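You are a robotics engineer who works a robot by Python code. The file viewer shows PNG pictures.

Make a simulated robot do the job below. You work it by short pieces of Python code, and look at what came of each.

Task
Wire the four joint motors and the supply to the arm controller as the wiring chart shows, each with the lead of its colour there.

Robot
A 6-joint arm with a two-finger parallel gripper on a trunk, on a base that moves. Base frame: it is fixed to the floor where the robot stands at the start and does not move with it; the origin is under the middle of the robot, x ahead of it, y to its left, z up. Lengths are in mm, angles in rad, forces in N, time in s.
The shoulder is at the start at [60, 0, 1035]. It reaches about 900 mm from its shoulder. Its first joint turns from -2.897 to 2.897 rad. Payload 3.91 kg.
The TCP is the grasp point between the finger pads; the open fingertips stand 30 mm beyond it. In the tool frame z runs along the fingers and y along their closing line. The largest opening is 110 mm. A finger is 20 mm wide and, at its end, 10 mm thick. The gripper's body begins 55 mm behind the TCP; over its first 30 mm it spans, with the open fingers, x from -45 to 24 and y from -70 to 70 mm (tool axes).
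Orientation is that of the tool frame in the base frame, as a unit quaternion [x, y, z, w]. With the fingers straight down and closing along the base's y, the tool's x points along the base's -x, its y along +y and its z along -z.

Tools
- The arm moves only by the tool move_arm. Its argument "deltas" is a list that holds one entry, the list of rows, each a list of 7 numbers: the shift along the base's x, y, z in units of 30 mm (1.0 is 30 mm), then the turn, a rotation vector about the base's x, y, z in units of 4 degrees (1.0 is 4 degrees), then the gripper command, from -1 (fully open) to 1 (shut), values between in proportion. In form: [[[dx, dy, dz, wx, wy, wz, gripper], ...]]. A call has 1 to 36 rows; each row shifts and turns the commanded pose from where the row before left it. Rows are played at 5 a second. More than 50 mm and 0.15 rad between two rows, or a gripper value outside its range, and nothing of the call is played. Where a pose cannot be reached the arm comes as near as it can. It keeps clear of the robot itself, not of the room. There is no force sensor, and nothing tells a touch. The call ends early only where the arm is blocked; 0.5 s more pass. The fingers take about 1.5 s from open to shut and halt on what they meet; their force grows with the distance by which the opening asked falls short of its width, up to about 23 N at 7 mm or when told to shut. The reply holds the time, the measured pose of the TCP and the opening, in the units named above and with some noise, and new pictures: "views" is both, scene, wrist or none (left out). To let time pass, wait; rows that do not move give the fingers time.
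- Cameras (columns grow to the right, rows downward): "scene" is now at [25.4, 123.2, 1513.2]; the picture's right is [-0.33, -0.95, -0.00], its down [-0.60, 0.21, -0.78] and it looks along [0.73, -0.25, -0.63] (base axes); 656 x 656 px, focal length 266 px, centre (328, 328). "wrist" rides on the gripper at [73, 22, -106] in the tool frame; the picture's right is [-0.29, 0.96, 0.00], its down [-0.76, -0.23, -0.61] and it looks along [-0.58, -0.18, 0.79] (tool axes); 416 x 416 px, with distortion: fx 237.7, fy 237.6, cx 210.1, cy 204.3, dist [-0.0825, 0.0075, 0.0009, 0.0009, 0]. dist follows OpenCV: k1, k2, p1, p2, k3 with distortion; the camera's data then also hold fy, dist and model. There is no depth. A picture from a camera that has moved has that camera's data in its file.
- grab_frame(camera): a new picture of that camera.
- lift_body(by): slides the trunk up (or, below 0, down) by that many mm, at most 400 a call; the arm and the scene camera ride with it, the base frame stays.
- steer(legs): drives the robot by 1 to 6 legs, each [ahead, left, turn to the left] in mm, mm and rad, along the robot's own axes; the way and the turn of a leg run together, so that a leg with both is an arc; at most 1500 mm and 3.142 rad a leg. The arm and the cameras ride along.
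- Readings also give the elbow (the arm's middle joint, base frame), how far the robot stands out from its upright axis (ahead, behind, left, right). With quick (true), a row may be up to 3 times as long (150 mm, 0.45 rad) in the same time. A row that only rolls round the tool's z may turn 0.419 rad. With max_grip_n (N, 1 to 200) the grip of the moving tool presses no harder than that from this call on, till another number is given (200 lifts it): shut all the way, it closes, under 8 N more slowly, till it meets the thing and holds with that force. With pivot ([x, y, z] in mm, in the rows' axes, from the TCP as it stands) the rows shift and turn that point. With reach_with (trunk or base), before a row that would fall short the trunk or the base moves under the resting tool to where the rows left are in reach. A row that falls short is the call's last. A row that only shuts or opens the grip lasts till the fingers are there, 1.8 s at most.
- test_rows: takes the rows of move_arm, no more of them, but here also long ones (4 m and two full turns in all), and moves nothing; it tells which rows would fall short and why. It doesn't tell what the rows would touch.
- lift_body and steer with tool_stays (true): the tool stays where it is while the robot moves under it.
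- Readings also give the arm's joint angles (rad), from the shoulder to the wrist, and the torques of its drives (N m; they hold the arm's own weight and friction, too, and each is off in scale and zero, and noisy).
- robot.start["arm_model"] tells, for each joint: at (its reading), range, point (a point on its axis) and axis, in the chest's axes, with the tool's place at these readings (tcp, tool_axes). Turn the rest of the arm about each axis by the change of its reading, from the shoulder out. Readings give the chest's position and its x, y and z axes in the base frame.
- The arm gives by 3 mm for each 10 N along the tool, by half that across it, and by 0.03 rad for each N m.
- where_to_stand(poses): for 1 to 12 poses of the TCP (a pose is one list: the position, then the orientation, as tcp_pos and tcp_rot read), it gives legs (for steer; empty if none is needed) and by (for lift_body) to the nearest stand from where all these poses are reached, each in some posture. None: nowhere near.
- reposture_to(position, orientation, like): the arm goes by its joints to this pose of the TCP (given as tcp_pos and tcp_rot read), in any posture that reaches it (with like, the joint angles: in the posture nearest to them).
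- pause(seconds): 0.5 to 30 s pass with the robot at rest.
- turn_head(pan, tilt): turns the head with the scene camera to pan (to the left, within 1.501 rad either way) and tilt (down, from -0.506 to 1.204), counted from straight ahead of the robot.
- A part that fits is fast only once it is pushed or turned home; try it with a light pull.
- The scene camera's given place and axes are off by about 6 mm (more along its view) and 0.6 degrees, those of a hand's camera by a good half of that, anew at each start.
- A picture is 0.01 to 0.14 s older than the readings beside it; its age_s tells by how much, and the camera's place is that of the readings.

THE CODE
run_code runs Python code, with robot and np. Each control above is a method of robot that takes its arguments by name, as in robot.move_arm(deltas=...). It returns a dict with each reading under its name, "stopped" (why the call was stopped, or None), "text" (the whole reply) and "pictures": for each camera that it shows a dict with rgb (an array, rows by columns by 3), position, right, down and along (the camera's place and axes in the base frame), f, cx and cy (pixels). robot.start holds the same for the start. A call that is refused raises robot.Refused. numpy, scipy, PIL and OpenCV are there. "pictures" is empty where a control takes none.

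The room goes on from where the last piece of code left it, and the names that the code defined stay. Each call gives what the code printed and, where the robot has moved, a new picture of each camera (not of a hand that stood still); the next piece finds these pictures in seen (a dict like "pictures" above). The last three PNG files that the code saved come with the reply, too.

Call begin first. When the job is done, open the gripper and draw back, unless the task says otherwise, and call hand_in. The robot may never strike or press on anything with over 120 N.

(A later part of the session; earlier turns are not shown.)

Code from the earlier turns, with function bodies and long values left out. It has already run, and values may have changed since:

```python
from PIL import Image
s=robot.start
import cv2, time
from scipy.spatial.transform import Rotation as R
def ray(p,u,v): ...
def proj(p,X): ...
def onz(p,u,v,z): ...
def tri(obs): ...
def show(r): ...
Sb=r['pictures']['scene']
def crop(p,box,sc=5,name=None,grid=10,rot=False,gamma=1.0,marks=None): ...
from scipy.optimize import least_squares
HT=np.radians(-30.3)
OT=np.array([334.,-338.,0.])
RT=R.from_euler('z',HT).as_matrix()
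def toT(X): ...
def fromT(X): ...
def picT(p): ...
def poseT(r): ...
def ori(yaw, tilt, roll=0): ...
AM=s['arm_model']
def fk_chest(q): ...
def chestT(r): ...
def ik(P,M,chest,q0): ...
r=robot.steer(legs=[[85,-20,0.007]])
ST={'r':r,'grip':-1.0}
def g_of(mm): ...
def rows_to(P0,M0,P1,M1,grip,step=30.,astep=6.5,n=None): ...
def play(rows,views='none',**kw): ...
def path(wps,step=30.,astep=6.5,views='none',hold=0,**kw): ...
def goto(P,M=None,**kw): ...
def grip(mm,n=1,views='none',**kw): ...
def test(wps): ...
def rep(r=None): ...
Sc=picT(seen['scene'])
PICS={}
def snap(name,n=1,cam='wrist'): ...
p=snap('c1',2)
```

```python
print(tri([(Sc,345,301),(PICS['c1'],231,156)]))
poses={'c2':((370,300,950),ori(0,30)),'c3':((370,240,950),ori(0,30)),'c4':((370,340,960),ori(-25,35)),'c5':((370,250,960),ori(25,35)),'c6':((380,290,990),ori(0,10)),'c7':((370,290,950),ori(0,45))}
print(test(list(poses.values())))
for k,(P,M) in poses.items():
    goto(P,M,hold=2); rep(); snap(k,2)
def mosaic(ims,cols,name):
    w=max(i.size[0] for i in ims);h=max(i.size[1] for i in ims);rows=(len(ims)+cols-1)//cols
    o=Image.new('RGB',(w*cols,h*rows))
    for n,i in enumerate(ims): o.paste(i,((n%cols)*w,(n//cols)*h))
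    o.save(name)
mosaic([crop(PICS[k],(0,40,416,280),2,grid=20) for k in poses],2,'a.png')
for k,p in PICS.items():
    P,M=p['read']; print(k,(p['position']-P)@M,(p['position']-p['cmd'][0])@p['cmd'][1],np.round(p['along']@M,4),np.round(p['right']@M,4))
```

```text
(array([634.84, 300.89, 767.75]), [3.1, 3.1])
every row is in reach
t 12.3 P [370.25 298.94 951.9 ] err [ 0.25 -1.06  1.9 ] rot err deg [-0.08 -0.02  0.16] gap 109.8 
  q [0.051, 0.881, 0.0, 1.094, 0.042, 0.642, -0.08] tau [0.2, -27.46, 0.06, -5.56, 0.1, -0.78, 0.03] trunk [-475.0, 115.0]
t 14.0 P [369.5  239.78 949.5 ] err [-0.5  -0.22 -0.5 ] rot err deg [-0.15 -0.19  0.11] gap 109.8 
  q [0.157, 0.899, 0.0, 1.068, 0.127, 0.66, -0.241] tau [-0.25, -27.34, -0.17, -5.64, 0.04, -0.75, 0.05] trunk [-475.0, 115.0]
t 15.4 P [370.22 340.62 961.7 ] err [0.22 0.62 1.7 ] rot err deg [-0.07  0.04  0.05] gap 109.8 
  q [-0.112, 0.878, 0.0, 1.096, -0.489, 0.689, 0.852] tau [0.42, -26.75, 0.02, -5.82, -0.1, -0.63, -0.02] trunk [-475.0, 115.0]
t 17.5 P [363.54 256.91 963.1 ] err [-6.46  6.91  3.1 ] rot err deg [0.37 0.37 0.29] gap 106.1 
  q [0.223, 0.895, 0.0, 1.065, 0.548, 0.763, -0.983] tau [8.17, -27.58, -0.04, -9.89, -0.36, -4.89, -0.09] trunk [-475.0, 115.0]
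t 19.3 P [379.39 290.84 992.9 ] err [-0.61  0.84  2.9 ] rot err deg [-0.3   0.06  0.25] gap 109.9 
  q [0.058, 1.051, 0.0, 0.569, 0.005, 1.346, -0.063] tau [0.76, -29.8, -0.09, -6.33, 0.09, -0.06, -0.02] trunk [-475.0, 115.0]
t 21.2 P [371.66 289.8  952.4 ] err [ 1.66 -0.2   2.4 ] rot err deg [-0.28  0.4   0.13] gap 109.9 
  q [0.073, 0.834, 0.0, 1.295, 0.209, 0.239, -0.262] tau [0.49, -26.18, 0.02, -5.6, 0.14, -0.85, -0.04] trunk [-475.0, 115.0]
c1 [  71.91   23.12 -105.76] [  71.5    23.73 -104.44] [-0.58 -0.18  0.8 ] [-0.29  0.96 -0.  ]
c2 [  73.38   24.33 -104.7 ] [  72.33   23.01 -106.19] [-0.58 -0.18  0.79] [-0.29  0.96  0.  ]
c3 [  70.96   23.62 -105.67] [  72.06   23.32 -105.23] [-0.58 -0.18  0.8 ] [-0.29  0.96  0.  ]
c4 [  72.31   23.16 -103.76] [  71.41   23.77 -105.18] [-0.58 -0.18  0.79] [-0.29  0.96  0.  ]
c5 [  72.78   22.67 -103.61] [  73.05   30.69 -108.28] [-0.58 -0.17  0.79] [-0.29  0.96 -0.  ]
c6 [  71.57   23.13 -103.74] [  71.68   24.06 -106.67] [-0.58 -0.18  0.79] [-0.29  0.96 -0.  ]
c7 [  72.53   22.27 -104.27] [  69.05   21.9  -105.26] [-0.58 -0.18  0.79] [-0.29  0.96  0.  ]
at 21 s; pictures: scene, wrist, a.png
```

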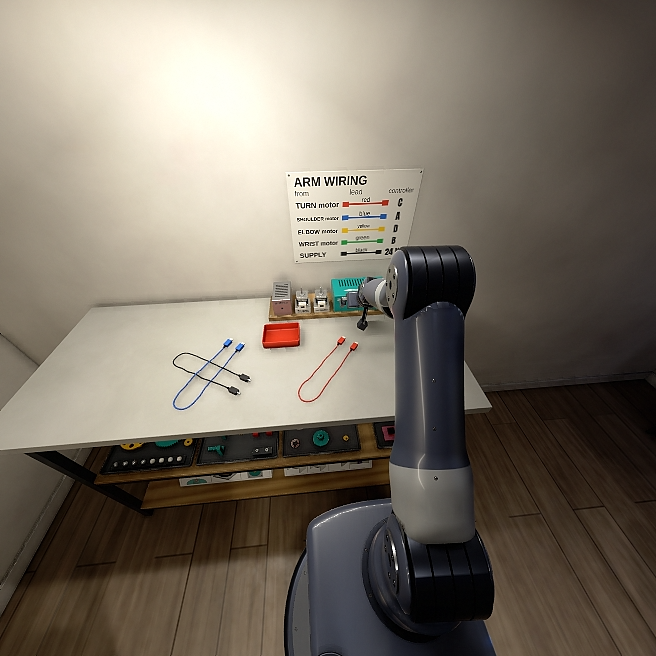

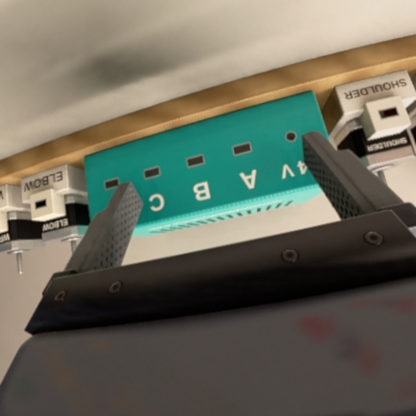

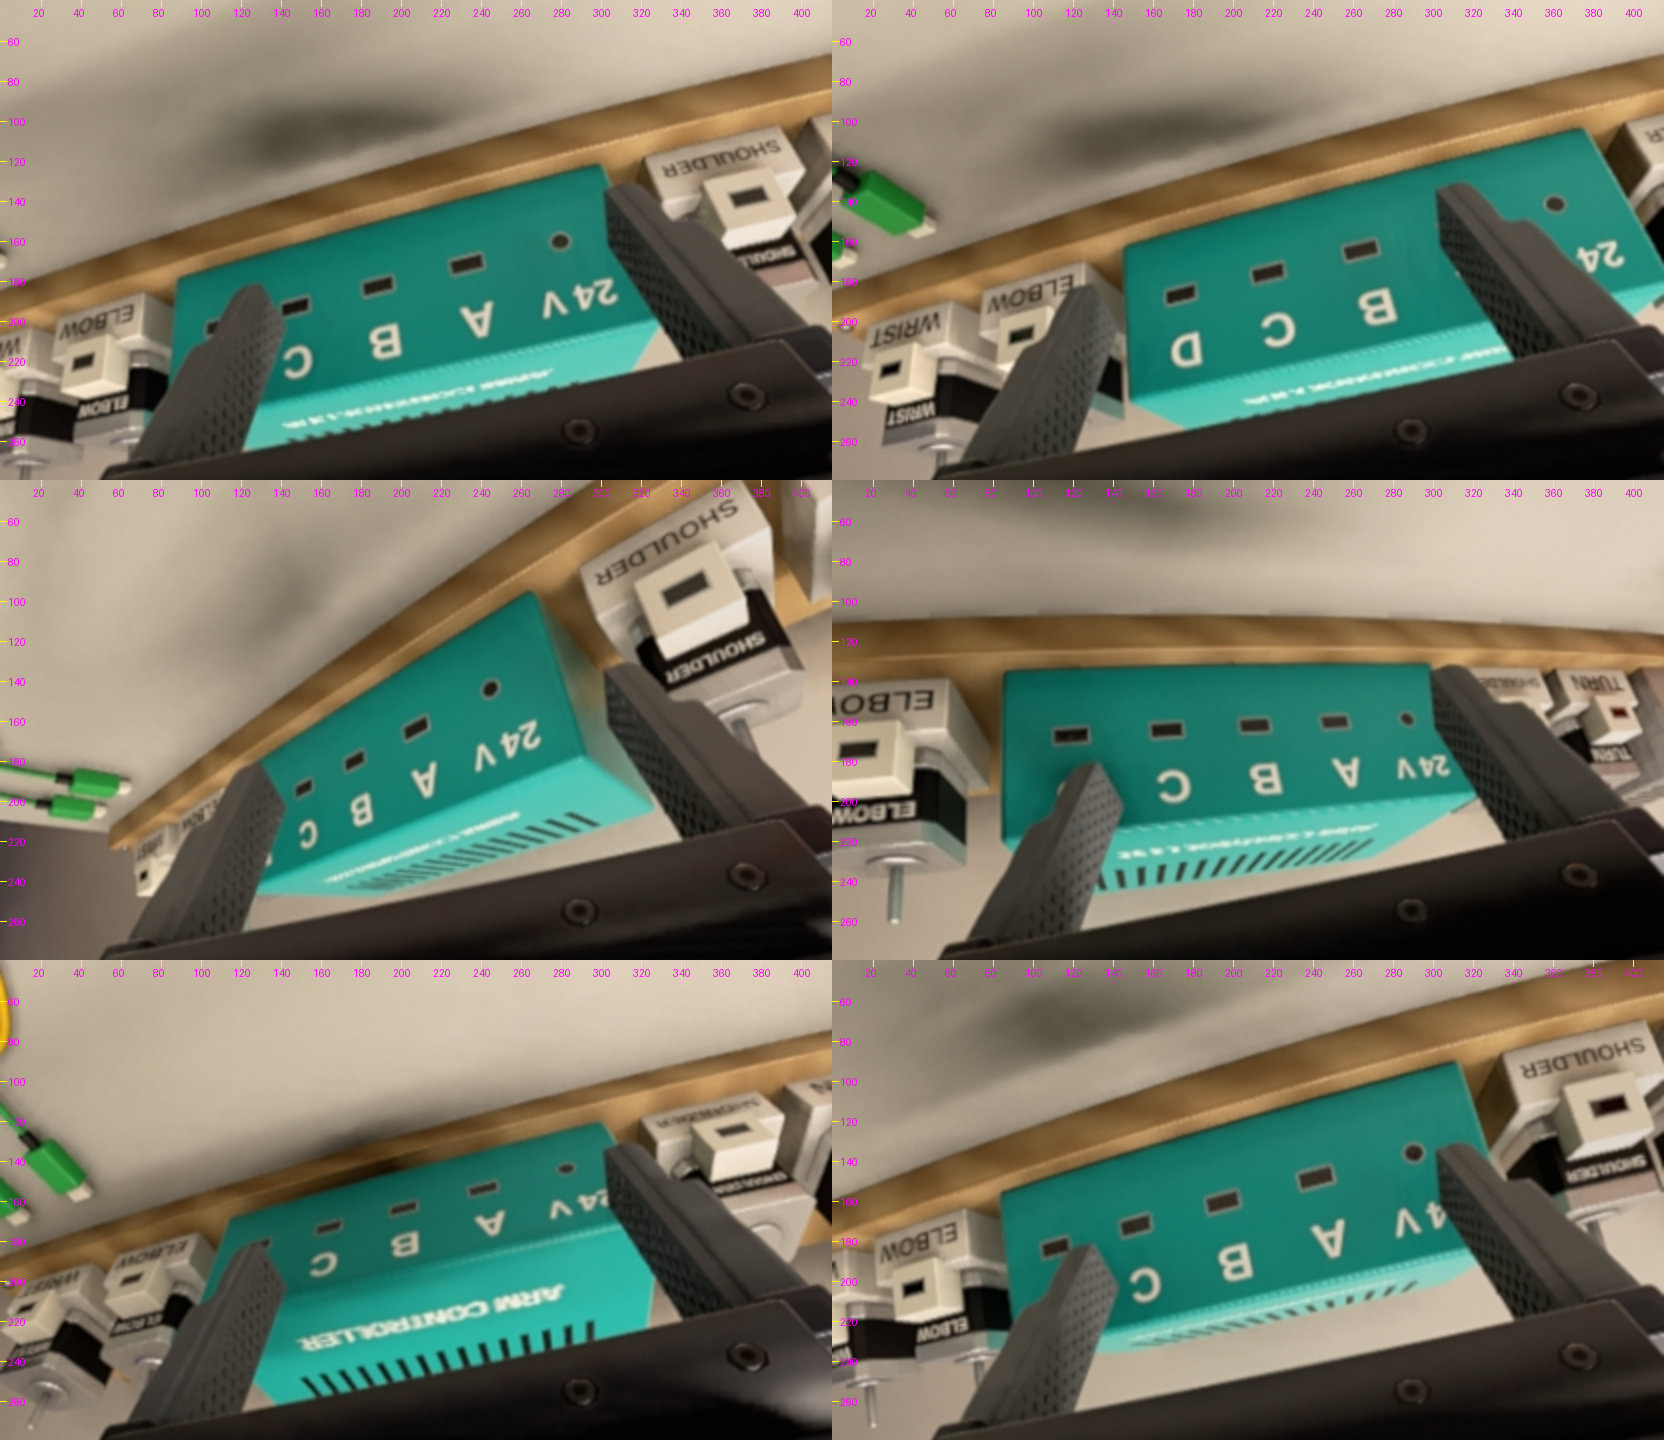

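```python
from scipy import ndimage as ndi
def darkblob(p,u,v,r=14,ch=1):
    a=p['rgb'][:,:,ch].astype(float)
    x0,y0=max(0,int(u-r)),max(0,int(v-r)); w=a[y0:int(v+r+1),x0:int(u+r+1)]
    K=8; W=cv2.resize(w,None,fx=K,fy=K,interpolation=cv2.INTER_CUBIC)
    cy,cx=int((v-y0+.5)*K),int((u-x0+.5)*K)
    lo=np.median(W[cy-6:cy+7,cx-6:cx+7]); hi=np.percentile(W,60)
    lab,_=ndi.label(W<(lo+hi)/2); m=lab==lab[cy,cx]
    yy,xx=np.nonzero(m)
    return x0+(xx.mean()+.5)/K-.5, y0+(yy.mean()+.5)/K-.5, m.sum()/K/K
guess={'c1':dict(V=(267,147),A=(231,156),B=(196,165),C=(163,174),SH=(340,129),EL=(74,198),WR=(26,212)),
'c2':dict(V=(279,160),A=(232,171),B=(188,182),C=(146,192),SH=(373,137),EL=(41,220)),
'c3':dict(V=(361,141),B=(264,164),C=(218,176),D=(174,186),EL=(94,206),WR=(29,224)),
'c4':dict(V=(244,144),A=(207,163),B=(176,179),C=(151,193),SH=(342,93)),
'c5':dict(V=(287,159),A=(251,161),B=(211,162),C=(167,164),D=(119,167),EL=(13,174)),
'c6':dict(V=(282,144),A=(240,154),B=(201,163),C=(163,173),SH=(366,124),EL=(65,199)),
'c7':dict(V=(290,136),A=(242,148),B=(195,160),C=(152,172),D=(111,183),SH=(389,112),EL=(41,203))}
OBS={}
for k,g in guess.items():
    for n,(u,v) in g.items():
        b=darkblob(PICS[k],u,v,r=16 if n in 'ABCD' or n=='SH' else 11)
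        OBS[(k,n)]=b[:2]
        if np.hypot(b[0]-u,b[1]-v)>2: print('far',k,n,b)
for n in ['V','A','B','C','D','SH','EL','WR']:
    ks=[k for k in guess if (k,n) in OBS]
    print(n,ks,tri([(PICS[k],*OBS[(k,n)]) for k in ks]))
```

```text
far c7 D (np.float64(116.71113804905876), np.float64(188.76049985738734), np.float64(219.125))
V ['c1', 'c2', 'c3', 'c4', 'c5', 'c6', 'c7'] (array([415.45, 349.44, 912.95]), [0.8, 0.2, 0.8, 0.2, 1.5, 1.1, 1.1])
A ['c1', 'c2', 'c4', 'c5', 'c6', 'c7'] (array([415.24, 313.48, 912.47]), [0.6, 0.1, 0.1, 1.3, 1.0, 1.1])
B ['c1', 'c2', 'c3', 'c4', 'c5', 'c6', 'c7'] (array([414.7 , 277.51, 912.46]), [0.8, 0.4, 0.8, 0.3, 1.3, 0.7, 1.1])
C ['c1', 'c2', 'c3', 'c4', 'c5', 'c6', 'c7'] (array([414.31, 241.38, 912.31]), [0.7, 0.7, 0.8, 0.4, 1.2, 0.7, 1.0])
D ['c3', 'c5', 'c7'] (array([412.01, 206.87, 915.32]), [1.3, 3.1, 4.4])
SH ['c1', 'c2', 'c4', 'c6', 'c7'] (array([416.97, 419.06, 913.08]), [1.0, 0.8, 0.6, 0.8, 0.7])
EL ['c1', 'c2', 'c3', 'c5', 'c6', 'c7'] (array([412.34, 131.08, 912.22]), [1.0, 0.9, 0.7, 1.0, 1.0, 0.8])
WR ['c1', 'c3'] (array([392.51,  82.23, 923.94]), [0.6, 0.6])
at 21 s; pictures: none, as the robot has not moved
```

```python
OBS.pop(('c7','D'),None)
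def corr(p,x):
    C=np.stack([p['right'],p['down'],p['along']],1)
    U,_,Vt=np.linalg.svd(C);C=U@Vt
    q=dict(p); q['position']=p['position']+C@x[:3]
    C=C@R.from_rotvec(x[3:6]).as_matrix()
    q['right'],q['down'],q['along']=C.T
    return q
def bundle(OBS,prior=True,verbose=True):
    names=sorted({n for k,n in OBS}); names=[n for n in names if sum(1 for k,m in OBS if m==n)>1]
    keys=[kn for kn in OBS if kn[1] in names]
    X0=[tri([(PICS[k],*OBS[(k,m)]) for k,m in keys if m==n])[0] for n in names]
    def f(x):
        X=dict(zip(names,x[6:].reshape(-1,3))); cp={k:corr(PICS[k],x[:6]) for k in {k for k,n in keys}}
        res=np.concatenate([proj(cp[k],X[n])[0]-OBS[(k,n)] for k,n in keys])
        return np.r_[res/0.3,x[:3]/3.,x[3:6]/0.006]
    o=least_squares(f,np.r_[np.zeros(6),np.ravel(X0)],x_scale='jac',loss='soft_l1',f_scale=2)
    cov=np.linalg.inv(o.jac.T@o.jac); sd=np.sqrt(np.diag(cov))
    res=o.fun[:-6].reshape(-1,2)*0.3
    if verbose:
        print('corr',o.x[:3],np.degrees(o.x[3:6]),'sd',sd[:3],np.degrees(sd[3:6]),'rms',res.std())
        for k in sorted({k for k,n in keys}): print(k,' '.join('%s(%.1f,%.1f)'%(n,*rr) for (kk,n),rr in zip(keys,res) if kk==k))
        for i,n in enumerate(names): print(n,o.x[6+3*i:9+3*i],sd[6+3*i:9+3*i])
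    return o.x[:6],dict(zip(names,o.x[6:].reshape(-1,3)))
CX,PT=bundle(OBS)
```

```text
corr [-2.27 -4.26  1.68] [-0.42 -0.43 -0.79] sd [0.64 0.73 0.59] [0.13 0.11 0.12] rms 0.5992490568530527
c1 V(-0.2,0.3) A(-0.2,0.2) B(-0.2,0.2) C(-0.1,0.2) SH(-0.0,0.2) EL(-0.1,0.3) WR(-0.2,0.0)
c2 V(-0.7,0.1) A(-0.5,0.0) B(-0.0,0.0) C(0.4,-0.1) SH(-1.1,0.3) EL(1.1,-0.2)
c3 V(-0.4,-0.1) B(-0.4,-0.0) C(-0.3,-0.0) D(-0.1,-0.4) EL(0.1,-0.0) WR(0.1,-0.0)
c4 V(0.1,0.5) A(0.1,0.5) B(0.1,0.6) C(0.1,0.7) SH(0.1,0.3)
c5 V(0.1,0.4) A(-0.1,0.4) B(0.0,0.6) C(-0.0,0.8) D(0.0,0.4) EL(-0.1,1.1)
c6 V(0.2,-0.3) A(0.2,-0.3) B(0.3,-0.5) C(0.1,-0.7) SH(-0.0,-0.0) EL(-0.4,-0.9)
c7 V(1.0,-1.8) A(0.4,-1.6) B(0.2,-1.3) C(-0.1,-0.9) SH(2.4,-2.1) EL(-0.2,-0.4)
A [414.46 309.62 908.48] [0.35 0.52 0.6 ]
B [413.5  273.87 909.19] [0.36 0.49 0.59]
C [412.7  238.08 909.88] [0.4  0.48 0.6 ]
D [412.39 202.25 909.83] [1.5  0.61 1.08]
EL [410.67 128.72 911.53] [0.65 0.66 0.7 ]
SH [415.85 415.1  907.42] [0.56 0.56 0.59]
V [414.89 345.57 908.15] [0.36 0.54 0.59]
WR [405.35  60.17 914.81] [6.19 8.29 3.68]
at 21 s; pictures: none, as the robot has not moved
```

```python
for i in range(8):
    ST['r']=robot.pause(seconds=0.5)
    p=snap('t',1); P,M=p['read']
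    print(ST['r']['time'],P,p['position'],(p['position']-P)@M,np.round(p['along']*1000,1),np.round(darkblob(p,290,136,11)[:2],2),np.round(darkblob(p,195,160,16)[:2],2),ST['r']['joint angles'])
print(PICS['c7']['position'],np.round(PICS['c7']['along']*1000,1),OBS[('c7','V')],OBS[('c7','B')])
```

```text
21.7 [371.66 289.8  952.6 ] [246.75 311.9  975.8 ] [  72.53   22.27 -104.27] [ 971.8 -176.3 -156.8] [290.41 135.79] [194.8  160.35] [0.073, 0.834, 0.0, 1.295, 0.209, 0.239, -0.26]
22.2 [371.66 289.8  952.5 ] [246.75 311.9  975.7 ] [  72.53   22.27 -104.27] [ 971.8 -176.3 -157. ] [290.39 135.87] [194.84 160.45] [0.073, 0.834, 0.0, 1.295, 0.209, 0.239, -0.26]
22.7 [371.66 289.8  952.5 ] [246.75 311.9  975.7 ] [  72.53   22.27 -104.27] [ 971.8 -176.3 -157.1] [290.41 135.9 ] [194.85 160.47] [0.073, 0.834, 0.0, 1.295, 0.209, 0.239, -0.26]
23.2 [371.66 289.8  952.5 ] [246.75 311.9  975.7 ] [  72.53   22.27 -104.27] [ 971.8 -176.3 -157. ] [290.42 135.89] [194.8  160.46] [0.073, 0.834, 0.0, 1.295, 0.209, 0.239, -0.26]
23.8 [371.66 289.8  952.5 ] [246.75 311.9  975.7 ] [  72.53   22.27 -104.27] [ 971.8 -176.3 -157.1] [290.42 135.91] [194.84 160.47] [0.073, 0.834, 0.0, 1.295, 0.209, 0.239, -0.26]
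24.3 [371.66 289.8  952.5 ] [246.75 311.9  975.7 ] [  72.53   22.27 -104.27] [ 971.8 -176.3 -157.1] [290.42 135.9 ] [194.86 160.47] [0.073, 0.834, 0.0, 1.295, 0.209, 0.239, -0.26]
24.8 [371.66 289.8  952.5 ] [246.75 311.9  975.7 ] [  72.53   22.27 -104.27] [ 971.7 -176.2 -157.1] [290.4  135.91] [194.85 160.47] [0.073, 0.834, 0.0, 1.295, 0.209, 0.239, -0.26]
25.3 [371.66 289.8  952.5 ] [246.75 311.9  975.7 ] [  72.53   22.27 -104.27] [ 971.7 -176.2 -157. ] [290.4 135.9] [194.85 160.47] [0.073, 0.834, 0.0, 1.295, 0.209, 0.239, -0.26]
[246.75 311.9  975.6 ] [ 971.8 -176.1 -156.6] (np.float64(290.4524727039178), np.float64(136.05627809890817)) (np.float64(194.85145690888854), np.float64(160.55701423119734))
at 25 s; pictures: scene, wrist
```

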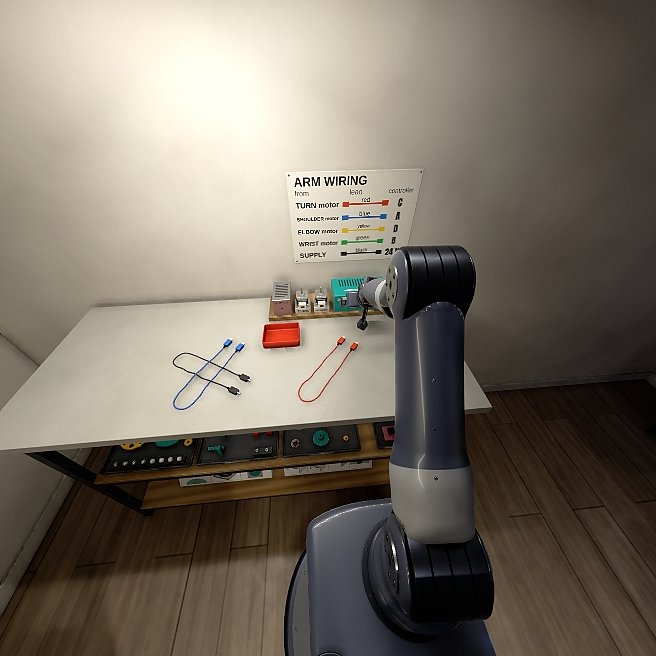

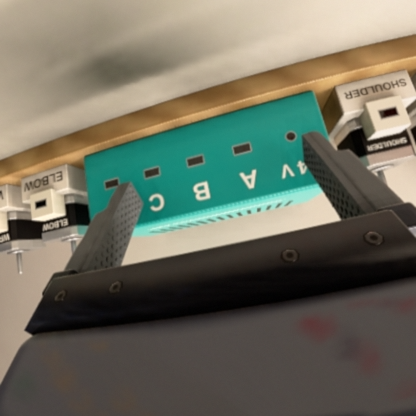

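```python
def hand_pts(P,M,gap):
    pts=[]
    for sy in(-1,1):
        for z,t in((30,10),(15,13),(0,18),(-25,22),(-55,25)):
            for x in(-10,10):
                for y in(gap/2,gap/2+t): pts.append((x,sy*y,z))
    for x in np.linspace(-45,24,4):
        for y in np.linspace(-70,70,8):
            for z in(-55,-85,-120): pts.append((x,y,z))
    for dx in(-20,25):
        for dy in(-25,25):
            for dz in(-30,15): pts.append((73+dx,22+dy,-106+dz))
    return np.array(pts,float)@M.T+P
BOX={'table':((0,0,800),(580,1350,862)),'board':((398,5,860),(530,610,882)),'ctrl':((411,178,860),(515,372,948)),'mR':((408,30,860),(500,165,975)),'mL':((412,385,860),(500,520,975)),'sup':((412,520,860),(530,595,960)),'tray':((270,490,860),(375,635,897)),'wall':((560,-500,0),(700,2000,2000))}
def clear(P,M,gap=110):
    X=hand_pts(np.array(P,float),M,gap); out={}
    for n,(lo,hi) in BOX.items():
        d=np.maximum(np.array(lo)-X,X-np.array(hi)); dd=np.where((d>0).any(1),np.linalg.norm(np.maximum(d,0),axis=1),d.max(1)); out[n]=round(float(dd.min()),1)
    return sorted(out.items(),key=lambda t:t[1])[:2]
poses={'d1':((355,150,955),ori(0,30)),'d2':((355,85,955),ori(0,35)),'d3':((345,110,985),ori(-20,20)),'d4':((335,80,960),ori(15,40)),'d5':((350,290,960),ori(0,30)),'d6':((355,430,965),ori(0,30)),'d7':((355,520,965),ori(0,35)),'d8':((345,500,990),ori(20,20)),'d9':((335,540,970),ori(-15,40))}
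for k,(P,M) in poses.items(): print(k,clear(P,M))
print(test([((345,290,960),ori(0,35))]+list(poses.values())))
```

```text
d1 [('mR', 29.3), ('ctrl', 32.3)]
d2 [('mR', 27.6), ('ctrl', 41.5)]
d3 [('mR', 22.3), ('ctrl', 31.2)]
d4 [('mR', 30.7), ('board', 59.9)]
d5 [('ctrl', 37.3), ('mL', 48.7)]
d6 [('ctrl', 32.3), ('mL', 33.3)]
d7 [('mL', 31.6), ('sup', 31.6)]
d8 [('mL', 26.3), ('tray', 61.4)]
d9 [('sup', 34.2), ('tray', 43.6)]
every row is in reach
at 25 s; pictures: scene, wrist
```

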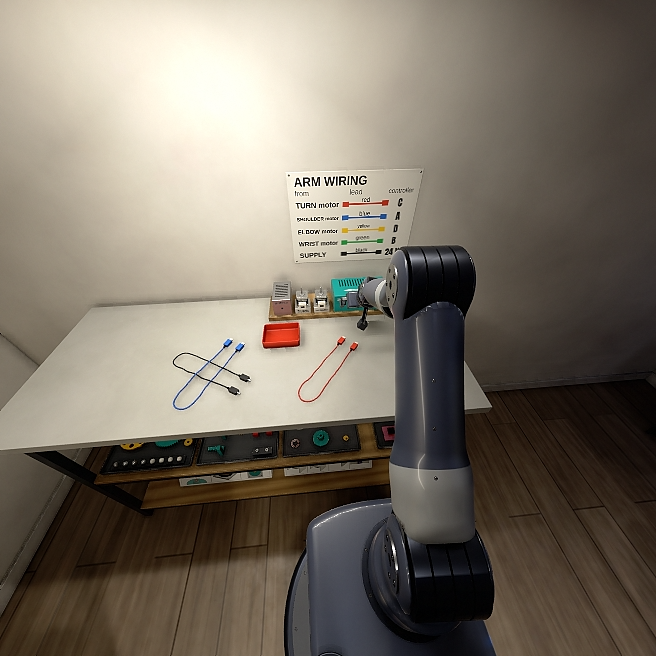

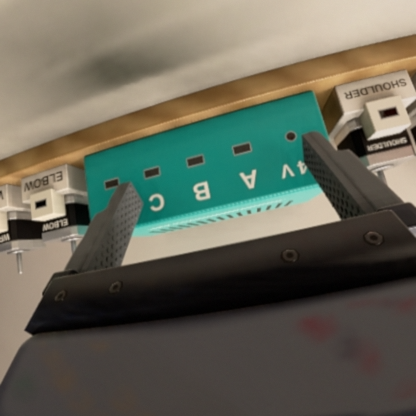

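```python
def snap(name,n=2,cam='wrist'):
    acc=0
    for i in range(n):
        p=robot.grab_frame(camera=cam)['pictures'][cam]; acc=acc+p['rgb'].astype(float)
    p=picT(p); p['rgb']=np.clip(acc/n+.5,0,255).astype(np.uint8); p['read']=poseT(ST['r']); p['cmd']=(ST['P'].copy(),ST['M'].copy()); p['q']=ST['r']['joint angles']; p['chest']=chestT(ST['r']); p['tau']=ST['r']['joint torques']
    PICS[name]=p; return p
goto((345,290,960),ori(0,35))
for k,(P,M) in poses.items():
    goto(P,M,hold=3); rep(); snap(k,2)
mosaic([crop(PICS[k],(0,40,416,280),2,grid=20) for k in ['d1','d2','d3','d4']],2,'a.png')
mosaic([crop(PICS[k],(0,40,416,280),2,grid=20) for k in ['d5','d6','d7','d8','d9']],2,'b.png')
```

```text
t 27.7 P [352.88 149.1  957.2 ] err [-2.12 -0.9   2.2 ] rot err deg [ 0.07 -0.13 -0.28] gap 109.9 
  q [0.319, 0.906, 0.0, 1.035, 0.243, 0.712, -0.461] tau [-0.2, -28.12, 0.0, -5.55, 0.1, -0.73, 0.04] trunk [-475.0, 115.0]
t 29.0 P [356.71  84.28 955.8 ] err [ 1.71 -0.72  0.8 ] rot err deg [-0.33  0.3  -0.18] gap 109.9 
  q [0.428, 0.949, 0.0, 0.981, 0.377, 0.679, -0.66] tau [-0.03, -29.17, -0.04, -5.57, 0.14, -0.7, 0.07] trunk [-475.0, 115.0]
t 30.5 P [345.77 110.32 985.1 ] err [0.77 0.32 0.1 ] rot err deg [-0.05  0.14  0.07] gap 109.9 
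  q [0.325, 0.949, 0.0, 0.808, -0.012, 1.037, 0.028] tau [0.15, -28.35, -0.08, -6.27, 0.09, -0.54, -0.03] trunk [-475.0, 115.0]
t 32.6 P [338.02  79.39 959.8 ] err [ 3.02 -0.61 -0.2 ] rot err deg [-0.14 -0.19  0.06] gap 109.9 
  q [0.513, 0.934, 0.0, 1.031, 0.705, 0.766, -1.196] tau [-0.1, -28.38, -0.02, -5.57, 0.3, -0.4, 0.07] trunk [-475.0, 115.0]
t 34.9 P [352.06 291.43 959.7 ] err [ 2.06  1.43 -0.3 ] rot err deg [ 0.04 -0.13 -0.18] gap 109.9 
  q [0.066, 0.824, 0.0, 1.171, 0.058, 0.621, -0.103] tau [0.88, -26.33, -0.31, -5.52, 0.15, -0.68, -0.02] trunk [-475.0, 115.0]
t 36.6 P [356.28 431.27 965.2 ] err [1.28 1.27 0.2 ] rot err deg [ 0.04 -0.13 -0.18] gap 109.9 
  q [-0.187, 0.85, 0.0, 1.11, -0.15, 0.67, 0.281] tau [0.58, -27.24, -0.05, -5.44, 0.06, -0.77, -0.02] trunk [-475.0, 115.0]
t 38.7 P [356.38 519.7  964.9 ] err [ 1.38 -0.3  -0.1 ] rot err deg [-0.09  0.25 -0.1 ] gap 109.9 
  q [-0.347, 0.885, 0.0, 1.072, -0.339, 0.632, 0.567] tau [0.36, -27.84, 0.14, -5.66, -0.04, -0.75, -0.02] trunk [-475.0, 115.0]
t 40.2 P [347.57 499.49 991.7 ] err [ 2.57 -0.51  1.7 ] rot err deg [0.09 0.16 0.19] gap 109.9 
  q [-0.251, 0.902, 0.0, 0.878, 0.042, 1.011, -0.115] tau [0.29, -27.35, 0.04, -6.24, 0.07, -0.41, 0.01] trunk [-475.0, 115.0]
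t 42.6 P [334.73 539.71 971.1 ] err [-0.27 -0.29  1.1 ] rot err deg [-0.02 -0.05 -0.03] gap 109.9 
  q [-0.457, 0.876, 0.0, 1.11, -0.696, 0.719, 1.154] tau [0.68, -27.41, -0.11, -5.48, -0.22, -0.41, 0.01] trunk [-475.0, 115.0]
at 43 s; pictures: scene, wrist, a.png, b.png
```

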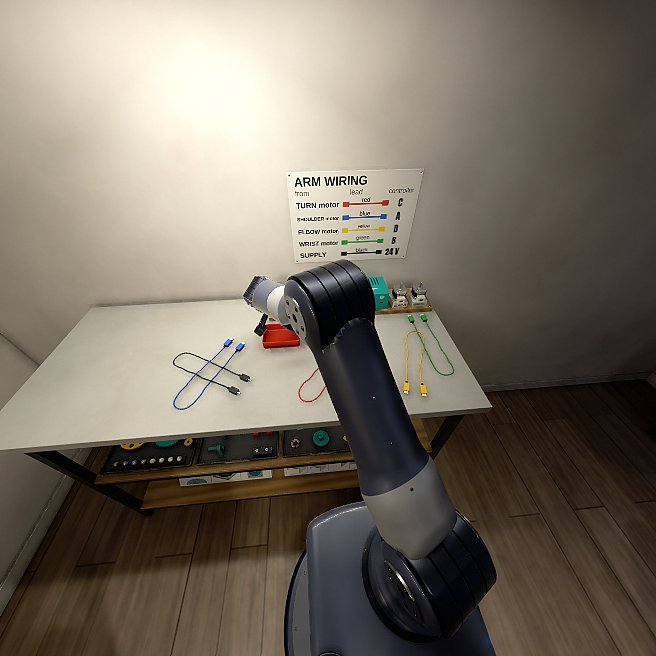

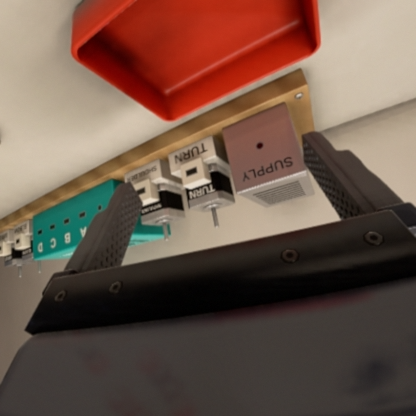

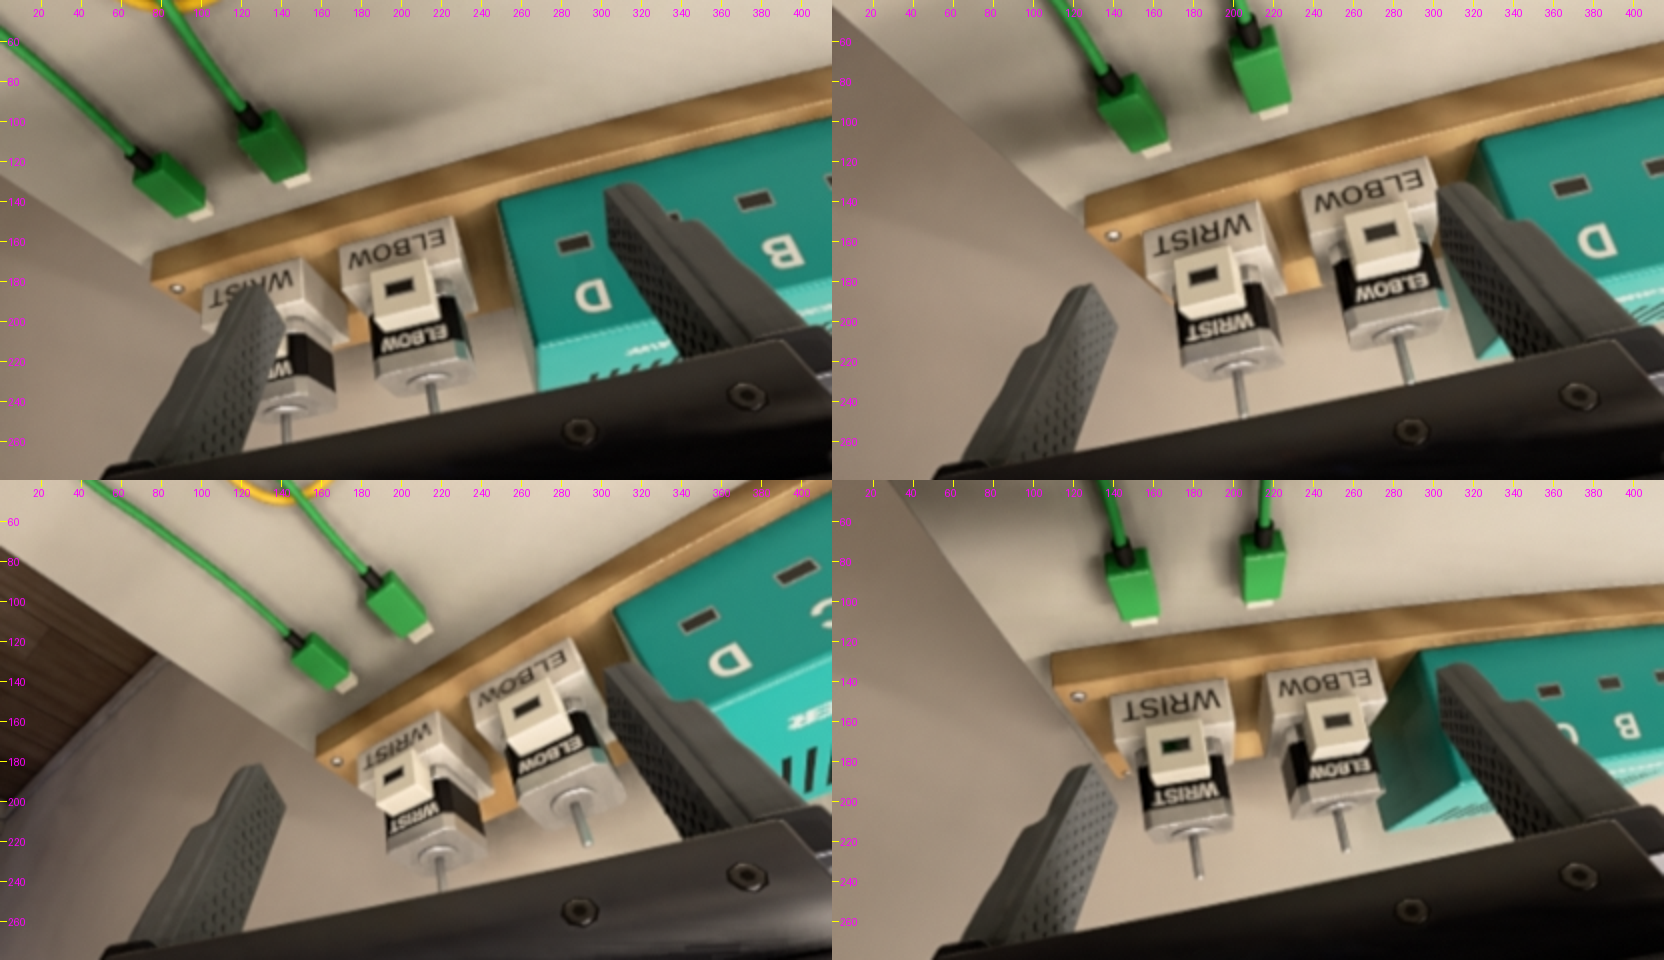

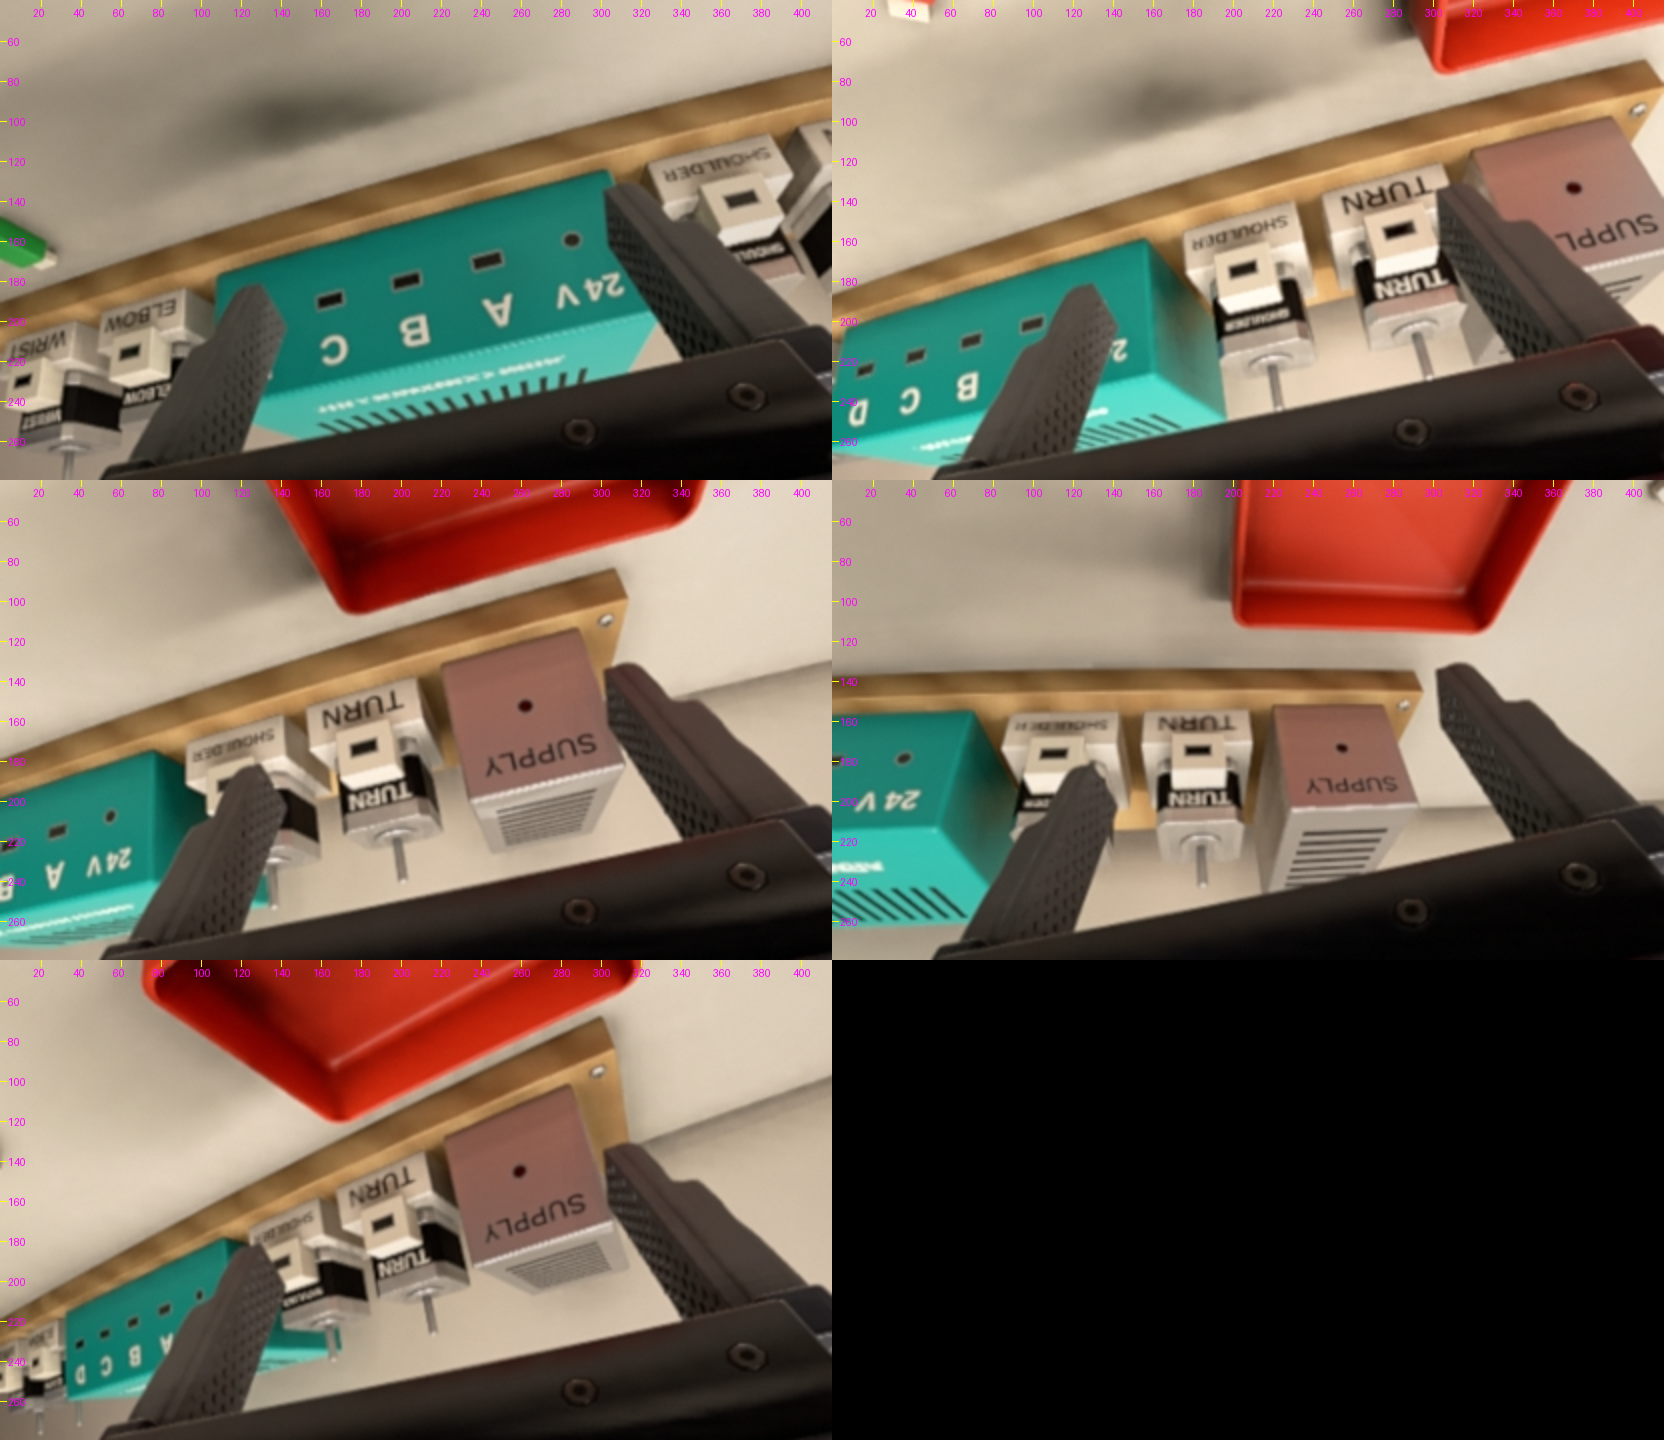

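```python
guess2={'d1':dict(EL=(199,183),D=(286,161),B=(377,140)),
'd2':dict(WR=(185,177),EL=(274,155),D=(369,133)),
'd3':dict(WR=(196,187),EL=(263,153),D=(349,110),C=(398,86)),
'd4':dict(WR=(171,172),EL=(252,160),D=(358,145),C=(389,141)),
'd5':dict(V=(285,159),A=(243,169),B=(203,179),C=(164,189),SH=(370,138),EL=(64,215),WR=(11,230)),
'd6':dict(SH=(205,174),TU=(283,154),SU=(370,133),A=(100,201),B=(69,209),C=(41,217),D=(16,224)),
'd7':dict(TU=(181,173),SU=(262,152),V=(55,208),A=(28,215)),
'd8':dict(SH=(111,176),TU=(182,175),SU=(255,173),V=(35,179)),
'd9':dict(TU=(191,171),SU=(259,145),V=(99,207),A=(82,214),B=(66,220),C=(52,226),D=(39,231))}
def darkblob(p,u,v,r=14,ch=1):
    a=p['rgb'][:,:,ch].astype(float)
    x0,y0=max(0,int(u-r)),max(0,int(v-r)); w=a[y0:int(v+r+1),x0:int(u+r+1)]
    K=8; W=cv2.resize(w,None,fx=K,fy=K,interpolation=cv2.INTER_CUBIC)
    cy,cx=int((v-y0+.5)*K),int((u-x0+.5)*K)
    lo=np.median(W[cy-4:cy+5,cx-4:cx+5]); th=lo+25
    for it in range(4):
        lab,_=ndi.label(W<th); m=ndi.binary_fill_holes(lab==lab[cy,cx])
        d=ndi.distance_transform_edt(~m); hi=np.median(W[(d>1.5*K)&(d<2.5*K)])
        th=(lo+hi)/2
    yy,xx=np.nonzero(m)
    return x0+(xx.mean()+.5)/K-.5, y0+(yy.mean()+.5)/K-.5, m.sum()/K/K
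OBS={}
for k,g in {**guess,**guess2}.items():
    for n,(u,v) in g.items():
        try: b=darkblob(PICS[k],u,v,r=16)
        except Exception as e: print('fail',k,n); continue
        if not np.hypot(b[0]-u,b[1]-v)<2: print('far',k,n,b); continue
        OBS[(k,n)]=b[:2]
def camC(p):
    C=np.stack([p['right'],p['down'],p['along']],1);U,_,Vt=np.linalg.svd(C);return U@Vt
def setcam(p,o,C):
    q=dict(p);q['position']=o;q['right'],q['down'],q['along']=C.T;return q
def bundle2(OBS,sp=0.8,sr=0.15,spx=0.15):
    names=sorted({n for k,n in OBS}); ks=sorted({k for k,n in OBS}); keys=list(OBS)
    X0=[tri([(PICS[k],*OBS[(k,m)]) for k,m in keys if m==n])[0] for n in names]; N=len(names)
    byk={k:[n for kk,n in keys if kk==k] for k in ks}
    def cams(x):
        return {k:corr(PICS[k],x[:6]+x[6+3*N+6*i:12+3*N+6*i]) for i,k in enumerate(ks)}
    def f(x):
        X=dict(zip(names,x[6:6+3*N].reshape(-1,3))); cp=cams(x)
        res=np.concatenate([(proj(cp[k],[X[n] for n in byk[k]])-np.array([OBS[(k,n)] for n in byk[k]])).ravel() for k in ks])
        e=x[6+3*N:].reshape(-1,6)/np.array([sp]*3+[np.radians(sr)]*3)
        return np.r_[res/spx,x[:3]/3.,x[3:6]/0.006,e.ravel()]
    o=least_squares(f,np.r_[np.zeros(6),np.ravel(X0),np.zeros(6*len(ks))],x_scale='jac',loss='soft_l1',f_scale=2,max_nfev=40)
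    sd=np.sqrt(np.diag(np.linalg.inv(o.jac.T@o.jac)));x=o.x
    print('corr',x[:3],np.degrees(x[3:6]),'sd',sd[:3],np.degrees(sd[3:6]),'rms px',o.fun[:2*len(keys)].std()*spx)
    for i,n in enumerate(names): print(n,x[6+3*i:9+3*i],sd[6+3*i:9+3*i])
    for i,k in enumerate(ks):
        e=x[6+3*N+6*i:12+3*N+6*i]; print(k,e[:3],np.degrees(e[3:]))
    return x[:6],dict(zip(names,x[6:6+3*N].reshape(-1,3))),cams(x)
CX,PT,CAMS=bundle2(OBS)
for lab in('read','cmd'):
    A=np.array([np.r_[(CAMS[k]['position']-PICS[k][lab][0])@PICS[k][lab][1],(PICS[k]['position']-PICS[k][lab][0])@PICS[k][lab][1]] for k in CAMS if k!='c5']);print(lab,A.mean(0),A.std(0))
```

```text
far c7 D (np.float64(116.67606016505785), np.float64(188.73721078034043), np.float64(212.046875))
corr [-3.34 -2.31  0.83] [-0.14 -0.14 -0.21] sd [1.12 1.59 1.12] [0.17 0.13 0.11] rms px 1.1674949114650395
A [413.95 310.15 910.53] [0.97 1.18 1.59]
B [413.23 274.26 910.62] [0.99 1.17 1.6 ]
C [412.59 238.35 910.77] [1.02 1.16 1.61]
D [411.84 202.41 910.85] [1.06 1.15 1.62]
EL [411.17 128.16 910.73] [1.18 1.18 1.66]
SH [415.76 415.82 910.33] [1.04 1.19 1.61]
SU [418.53 555.4  909.92] [1.37 1.19 1.64]
TU [417.24 483.54 910.07] [1.14 1.21 1.61]
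V [414.51 346.07 910.48] [0.97 1.19 1.59]
WR [409.77  54.03 910.87] [1.39 1.36 1.73]
c1 [-0.04  0.5  -0.36] [-0.06 -0.02  0.01]
c2 [0.06 0.14 1.05] [-0.01  0.09  0.02]
c3 [-0.09 -0.24  0.15] [0.04 0.05 0.01]
c4 [ 0.22  0.81 -0.68] [-0.1   0.03 -0.03]
c5 [ 0.49  0.55 -0.45] [-0.07 -0.02  0.05]
c6 [ 0.49 -0.36 -0.52] [ 0.02 -0.07 -0.02]
c7 [ 0.45 -0.18 -1.29] [0.05 0.07 0.01]
d1 [-0.03  0.9  -0.91] [-0.1   0.   -0.06]
d2 [-0.56  0.34 -0.41] [0.   0.05 0.04]
d3 [ 0.03 -0.58  0.02] [ 0.05  0.04 -0.09]
d4 [-0.17 -4.32 30.65] [ 0.11 -1.22 -0.12]
d5 [-0.76  0.56  0.82] [-0.05  0.02  0.02]
d6 [-1.06 -0.41  0.72] [ 0.07 -0.04  0.06]
d7 [-0.38 -0.05  0.08] [ 0.02  0.02 -0.02]
d8 [ 0.19 -0.42 -0.16] [ 0.05 -0.    0.1 ]
d9 [0.8  0.03 0.2 ] [-0.04  0.05 -0.02]
read [  73.67   20.29 -101.2    72.38   23.45 -104.96] [3.77 1.39 6.16 0.72 0.75 1.29]
cmd [  72.6    20.28 -101.53   71.32   23.45 -105.27] [3.98 1.93 6.8  1.06 1.39 0.75]
at 43 s; pictures: none, as the robot has not moved
```

```python
OBS[('d4','B')]=OBS.pop(('d4','C')); OBS[('d4','C')]=OBS.pop(('d4','D'))
CX,PT,CAMS=bundle2(OBS,sp=0.7,sr=0.08,spx=0.1)
for lab in('read','cmd'):
    A=np.array([np.r_[(CAMS[k]['position']-PICS[k][lab][0])@PICS[k][lab][1],(PICS[k]['position']-PICS[k][lab][0])@PICS[k][lab][1]] for k in CAMS if k!='c5']);print(lab,A.mean(0),A.std(0))
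    Rs=R.from_matrix([PICS[k][lab][1].T@camC(CAMS[k]) for k in CAMS if k!='c5']); m=Rs.mean(); print(np.degrees((Rs*m.inv()).as_rotvec()).std(0)); print(np.round(m.as_matrix(),4).tolist())
for k in CAMS:
    p=PICS[k]; print(k,(CAMS[k]['position']-p['cmd'][0])@p['cmd'][1],(CAMS[k]['position']-p['read'][0])@p['read'][1])
```

```text
corr [-2.72 -2.12  0.83] [-0.22 -0.03 -0.12] sd [0.91 1.34 0.89] [0.11 0.08 0.08] rms px 0.028381412620666808
A [414.67 310.94 910.86] [0.75 0.94 1.35]
B [414.   274.98 910.88] [0.76 0.94 1.35]
C [413.36 239.01 910.96] [0.76 0.93 1.35]
D [412.81 202.99 910.95] [0.78 0.93 1.36]
EL [411.68 128.91 910.92] [0.83 0.93 1.36]
SH [416.38 416.74 910.85] [0.81 0.95 1.36]
SU [418.78 556.33 910.8 ] [1.04 0.96 1.38]
TU [417.68 484.5  910.77] [0.89 0.96 1.36]
V [415.2  346.91 910.88] [0.76 0.95 1.35]
WR [410.51  54.61 910.91] [0.93 0.98 1.38]
c1 [-0.15  0.55 -0.37] [-0.03 -0.04  0.  ]
c2 [0.16 0.11 1.11] [0.   0.05 0.01]
c3 [-0.18 -0.39  0.33] [0.03 0.03 0.01]
c4 [ 0.35  0.79 -0.94] [-0.04  0.01 -0.01]
c5 [0.07 0.7  0.02] [-0.04 -0.02  0.03]
c6 [ 0.37 -0.37 -0.73] [-0.   -0.07 -0.02]
c7 [ 0.53 -0.42 -1.14] [0.03 0.02 0.02]
d1 [-0.27  0.86 -0.35] [-0.04  0.01 -0.06]
d2 [-0.47 -0.03  0.21] [ 0.   -0.04  0.03]
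d3 [-0.04 -1.1   0.2 ] [ 0.03  0.01 -0.05]
d4 [ 0.44 -0.69  0.09] [ 0.04  0.02 -0.05]
d5 [-0.79  0.57  0.88] [-0.02  0.    0.01]
d6 [-1.11 -0.5   0.63] [ 0.04 -0.01  0.06]
d7 [-0.32  0.01  0.05] [ 0.01  0.02 -0.01]
d8 [ 0.16 -0.28 -0.2 ] [ 0.01 -0.01  0.04]
d9 [0.98 0.09 0.18] [-0.02  0.01  0.  ]
read [  74.35   21.19 -102.98   72.38   23.45 -104.96] [0.62 0.67 1.04 0.72 0.75 1.29]
[0.08 0.09 0.05]
[[-0.2891, -0.7584, -0.5842], [0.9573, -0.2278, -0.178], [0.0019, -0.6107, 0.7919]]
cmd [  73.29   21.18 -103.3    71.32   23.45 -105.27] [0.83 1.12 0.88 1.06 1.39 0.75]
[0.13 0.15 0.13]
[[-0.288, -0.7588, -0.5842], [0.9576, -0.2261, -0.1784], [0.0033, -0.6108, 0.7918]]
c1 [  73.26   21.27 -103.12] [  73.68   20.66 -104.44]
c2 [  73.47   20.68 -103.42] [  74.53   22.   -101.93]
c3 [  74.13   20.91 -102.78] [  73.05   21.23 -103.23]
c4 [  73.17   21.83 -104.46] [  74.09   21.22 -103.03]
c5 [  74.41   28.35 -106.72] [  74.13   20.31 -102.07]
c6 [  74.19   22.35 -105.08] [  74.08   21.44 -102.15]
c7 [  71.8    20.43 -103.98] [  75.28   20.81 -102.97]
d1 [  74.89   20.03 -104.23] [  74.03   20.42 -101.45]
d2 [  72.46   20.69 -103.41] [  74.84   20.8  -103.48]
d3 [  72.92   23.42 -104.01] [  73.7    22.86 -104.  ]
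d4 [  72.68   20.02 -102.86] [  74.34   21.42 -105.02]
d5 [  72.45   23.35 -102.57] [  73.91   21.6  -104.05]
d6 [  73.77   21.88 -101.69] [  74.8    20.29 -102.35]
d7 [  73.6    20.23 -102.25] [  75.13   20.26 -102.85]
d8 [  72.35   19.73 -102.53] [  75.21   21.61 -101.46]
d9 [  74.17   20.89 -103.09] [  74.65   21.19 -102.21]
at 43 s; pictures: none, as the robot has not moved
```

```python
Rs=R.from_matrix([PICS[k]['read'][1].T@camC(CAMS[k]) for k in CAMS]); HE_R=Rs.mean().as_matrix()
HE_t=np.mean([(CAMS[k]['position']-PICS[k]['read'][0])@PICS[k]['read'][1] for k in CAMS],0)
def fuse(p):
    a=corr(p,CX); P,M=p['read']
    o=0.55*a['position']+0.45*(P+M@HE_t)
    C=R.from_matrix([camC(a),M@HE_R]).mean(weights=[0.8,0.2]).as_matrix()
    return setcam(p,o,C)
def toolpose(p):
    M=camC(p)@HE_R.T; return p['position']-M@HE_t,M
print([np.round(np.linalg.norm(fuse(PICS[k])['position']-CAMS[k]['position']),2) for k in CAMS])
mosaic([crop(PICS['d1'],(55,80,165,160),7),crop(PICS['d2'],(125,45,235,125),7),crop(PICS['d3'],(130,75,240,155),7),crop(PICS['d4'],(125,50,235,130),7)],2,'a.png')
for n,(u,v) in dict(r1=(341,341),r2=(354,346),g1=(411,319),g2=(423,318),y1=(406,386),y2=(423,390),b1=(228,343),b2=(240,347),k1=(234,390),k2=(244,378)).items(): print(n,onz(Sc,u,v,872))
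```

```text
[np.float64(1.14), np.float64(1.02), np.float64(0.51), np.float64(0.78), np.float64(0.6), np.float64(0.52), np.float64(1.0), np.float64(0.68), np.float64(0.51), np.float64(0.88), np.float64(0.83), np.float64(0.76), np.float64(1.25), np.float64(0.69), np.float64(0.93), np.float64(0.64)]
r1 [286.89 368.18 872.  ]
r2 [260.1  328.91 872.  ]
g1 [372.65  99.51 872.  ]
g2 [373.76  54.02 872.  ]
y1 [ 91.88 208.14 872.  ]
y2 [ 74.2  164.83 872.  ]
b1 [314.45 741.57 872.  ]
b2 [292.17 699.46 872.  ]
k1 [126.25 692.66 872.  ]
k2 [165.34 670.17 872.  ]
at 43 s; pictures: a.png
```

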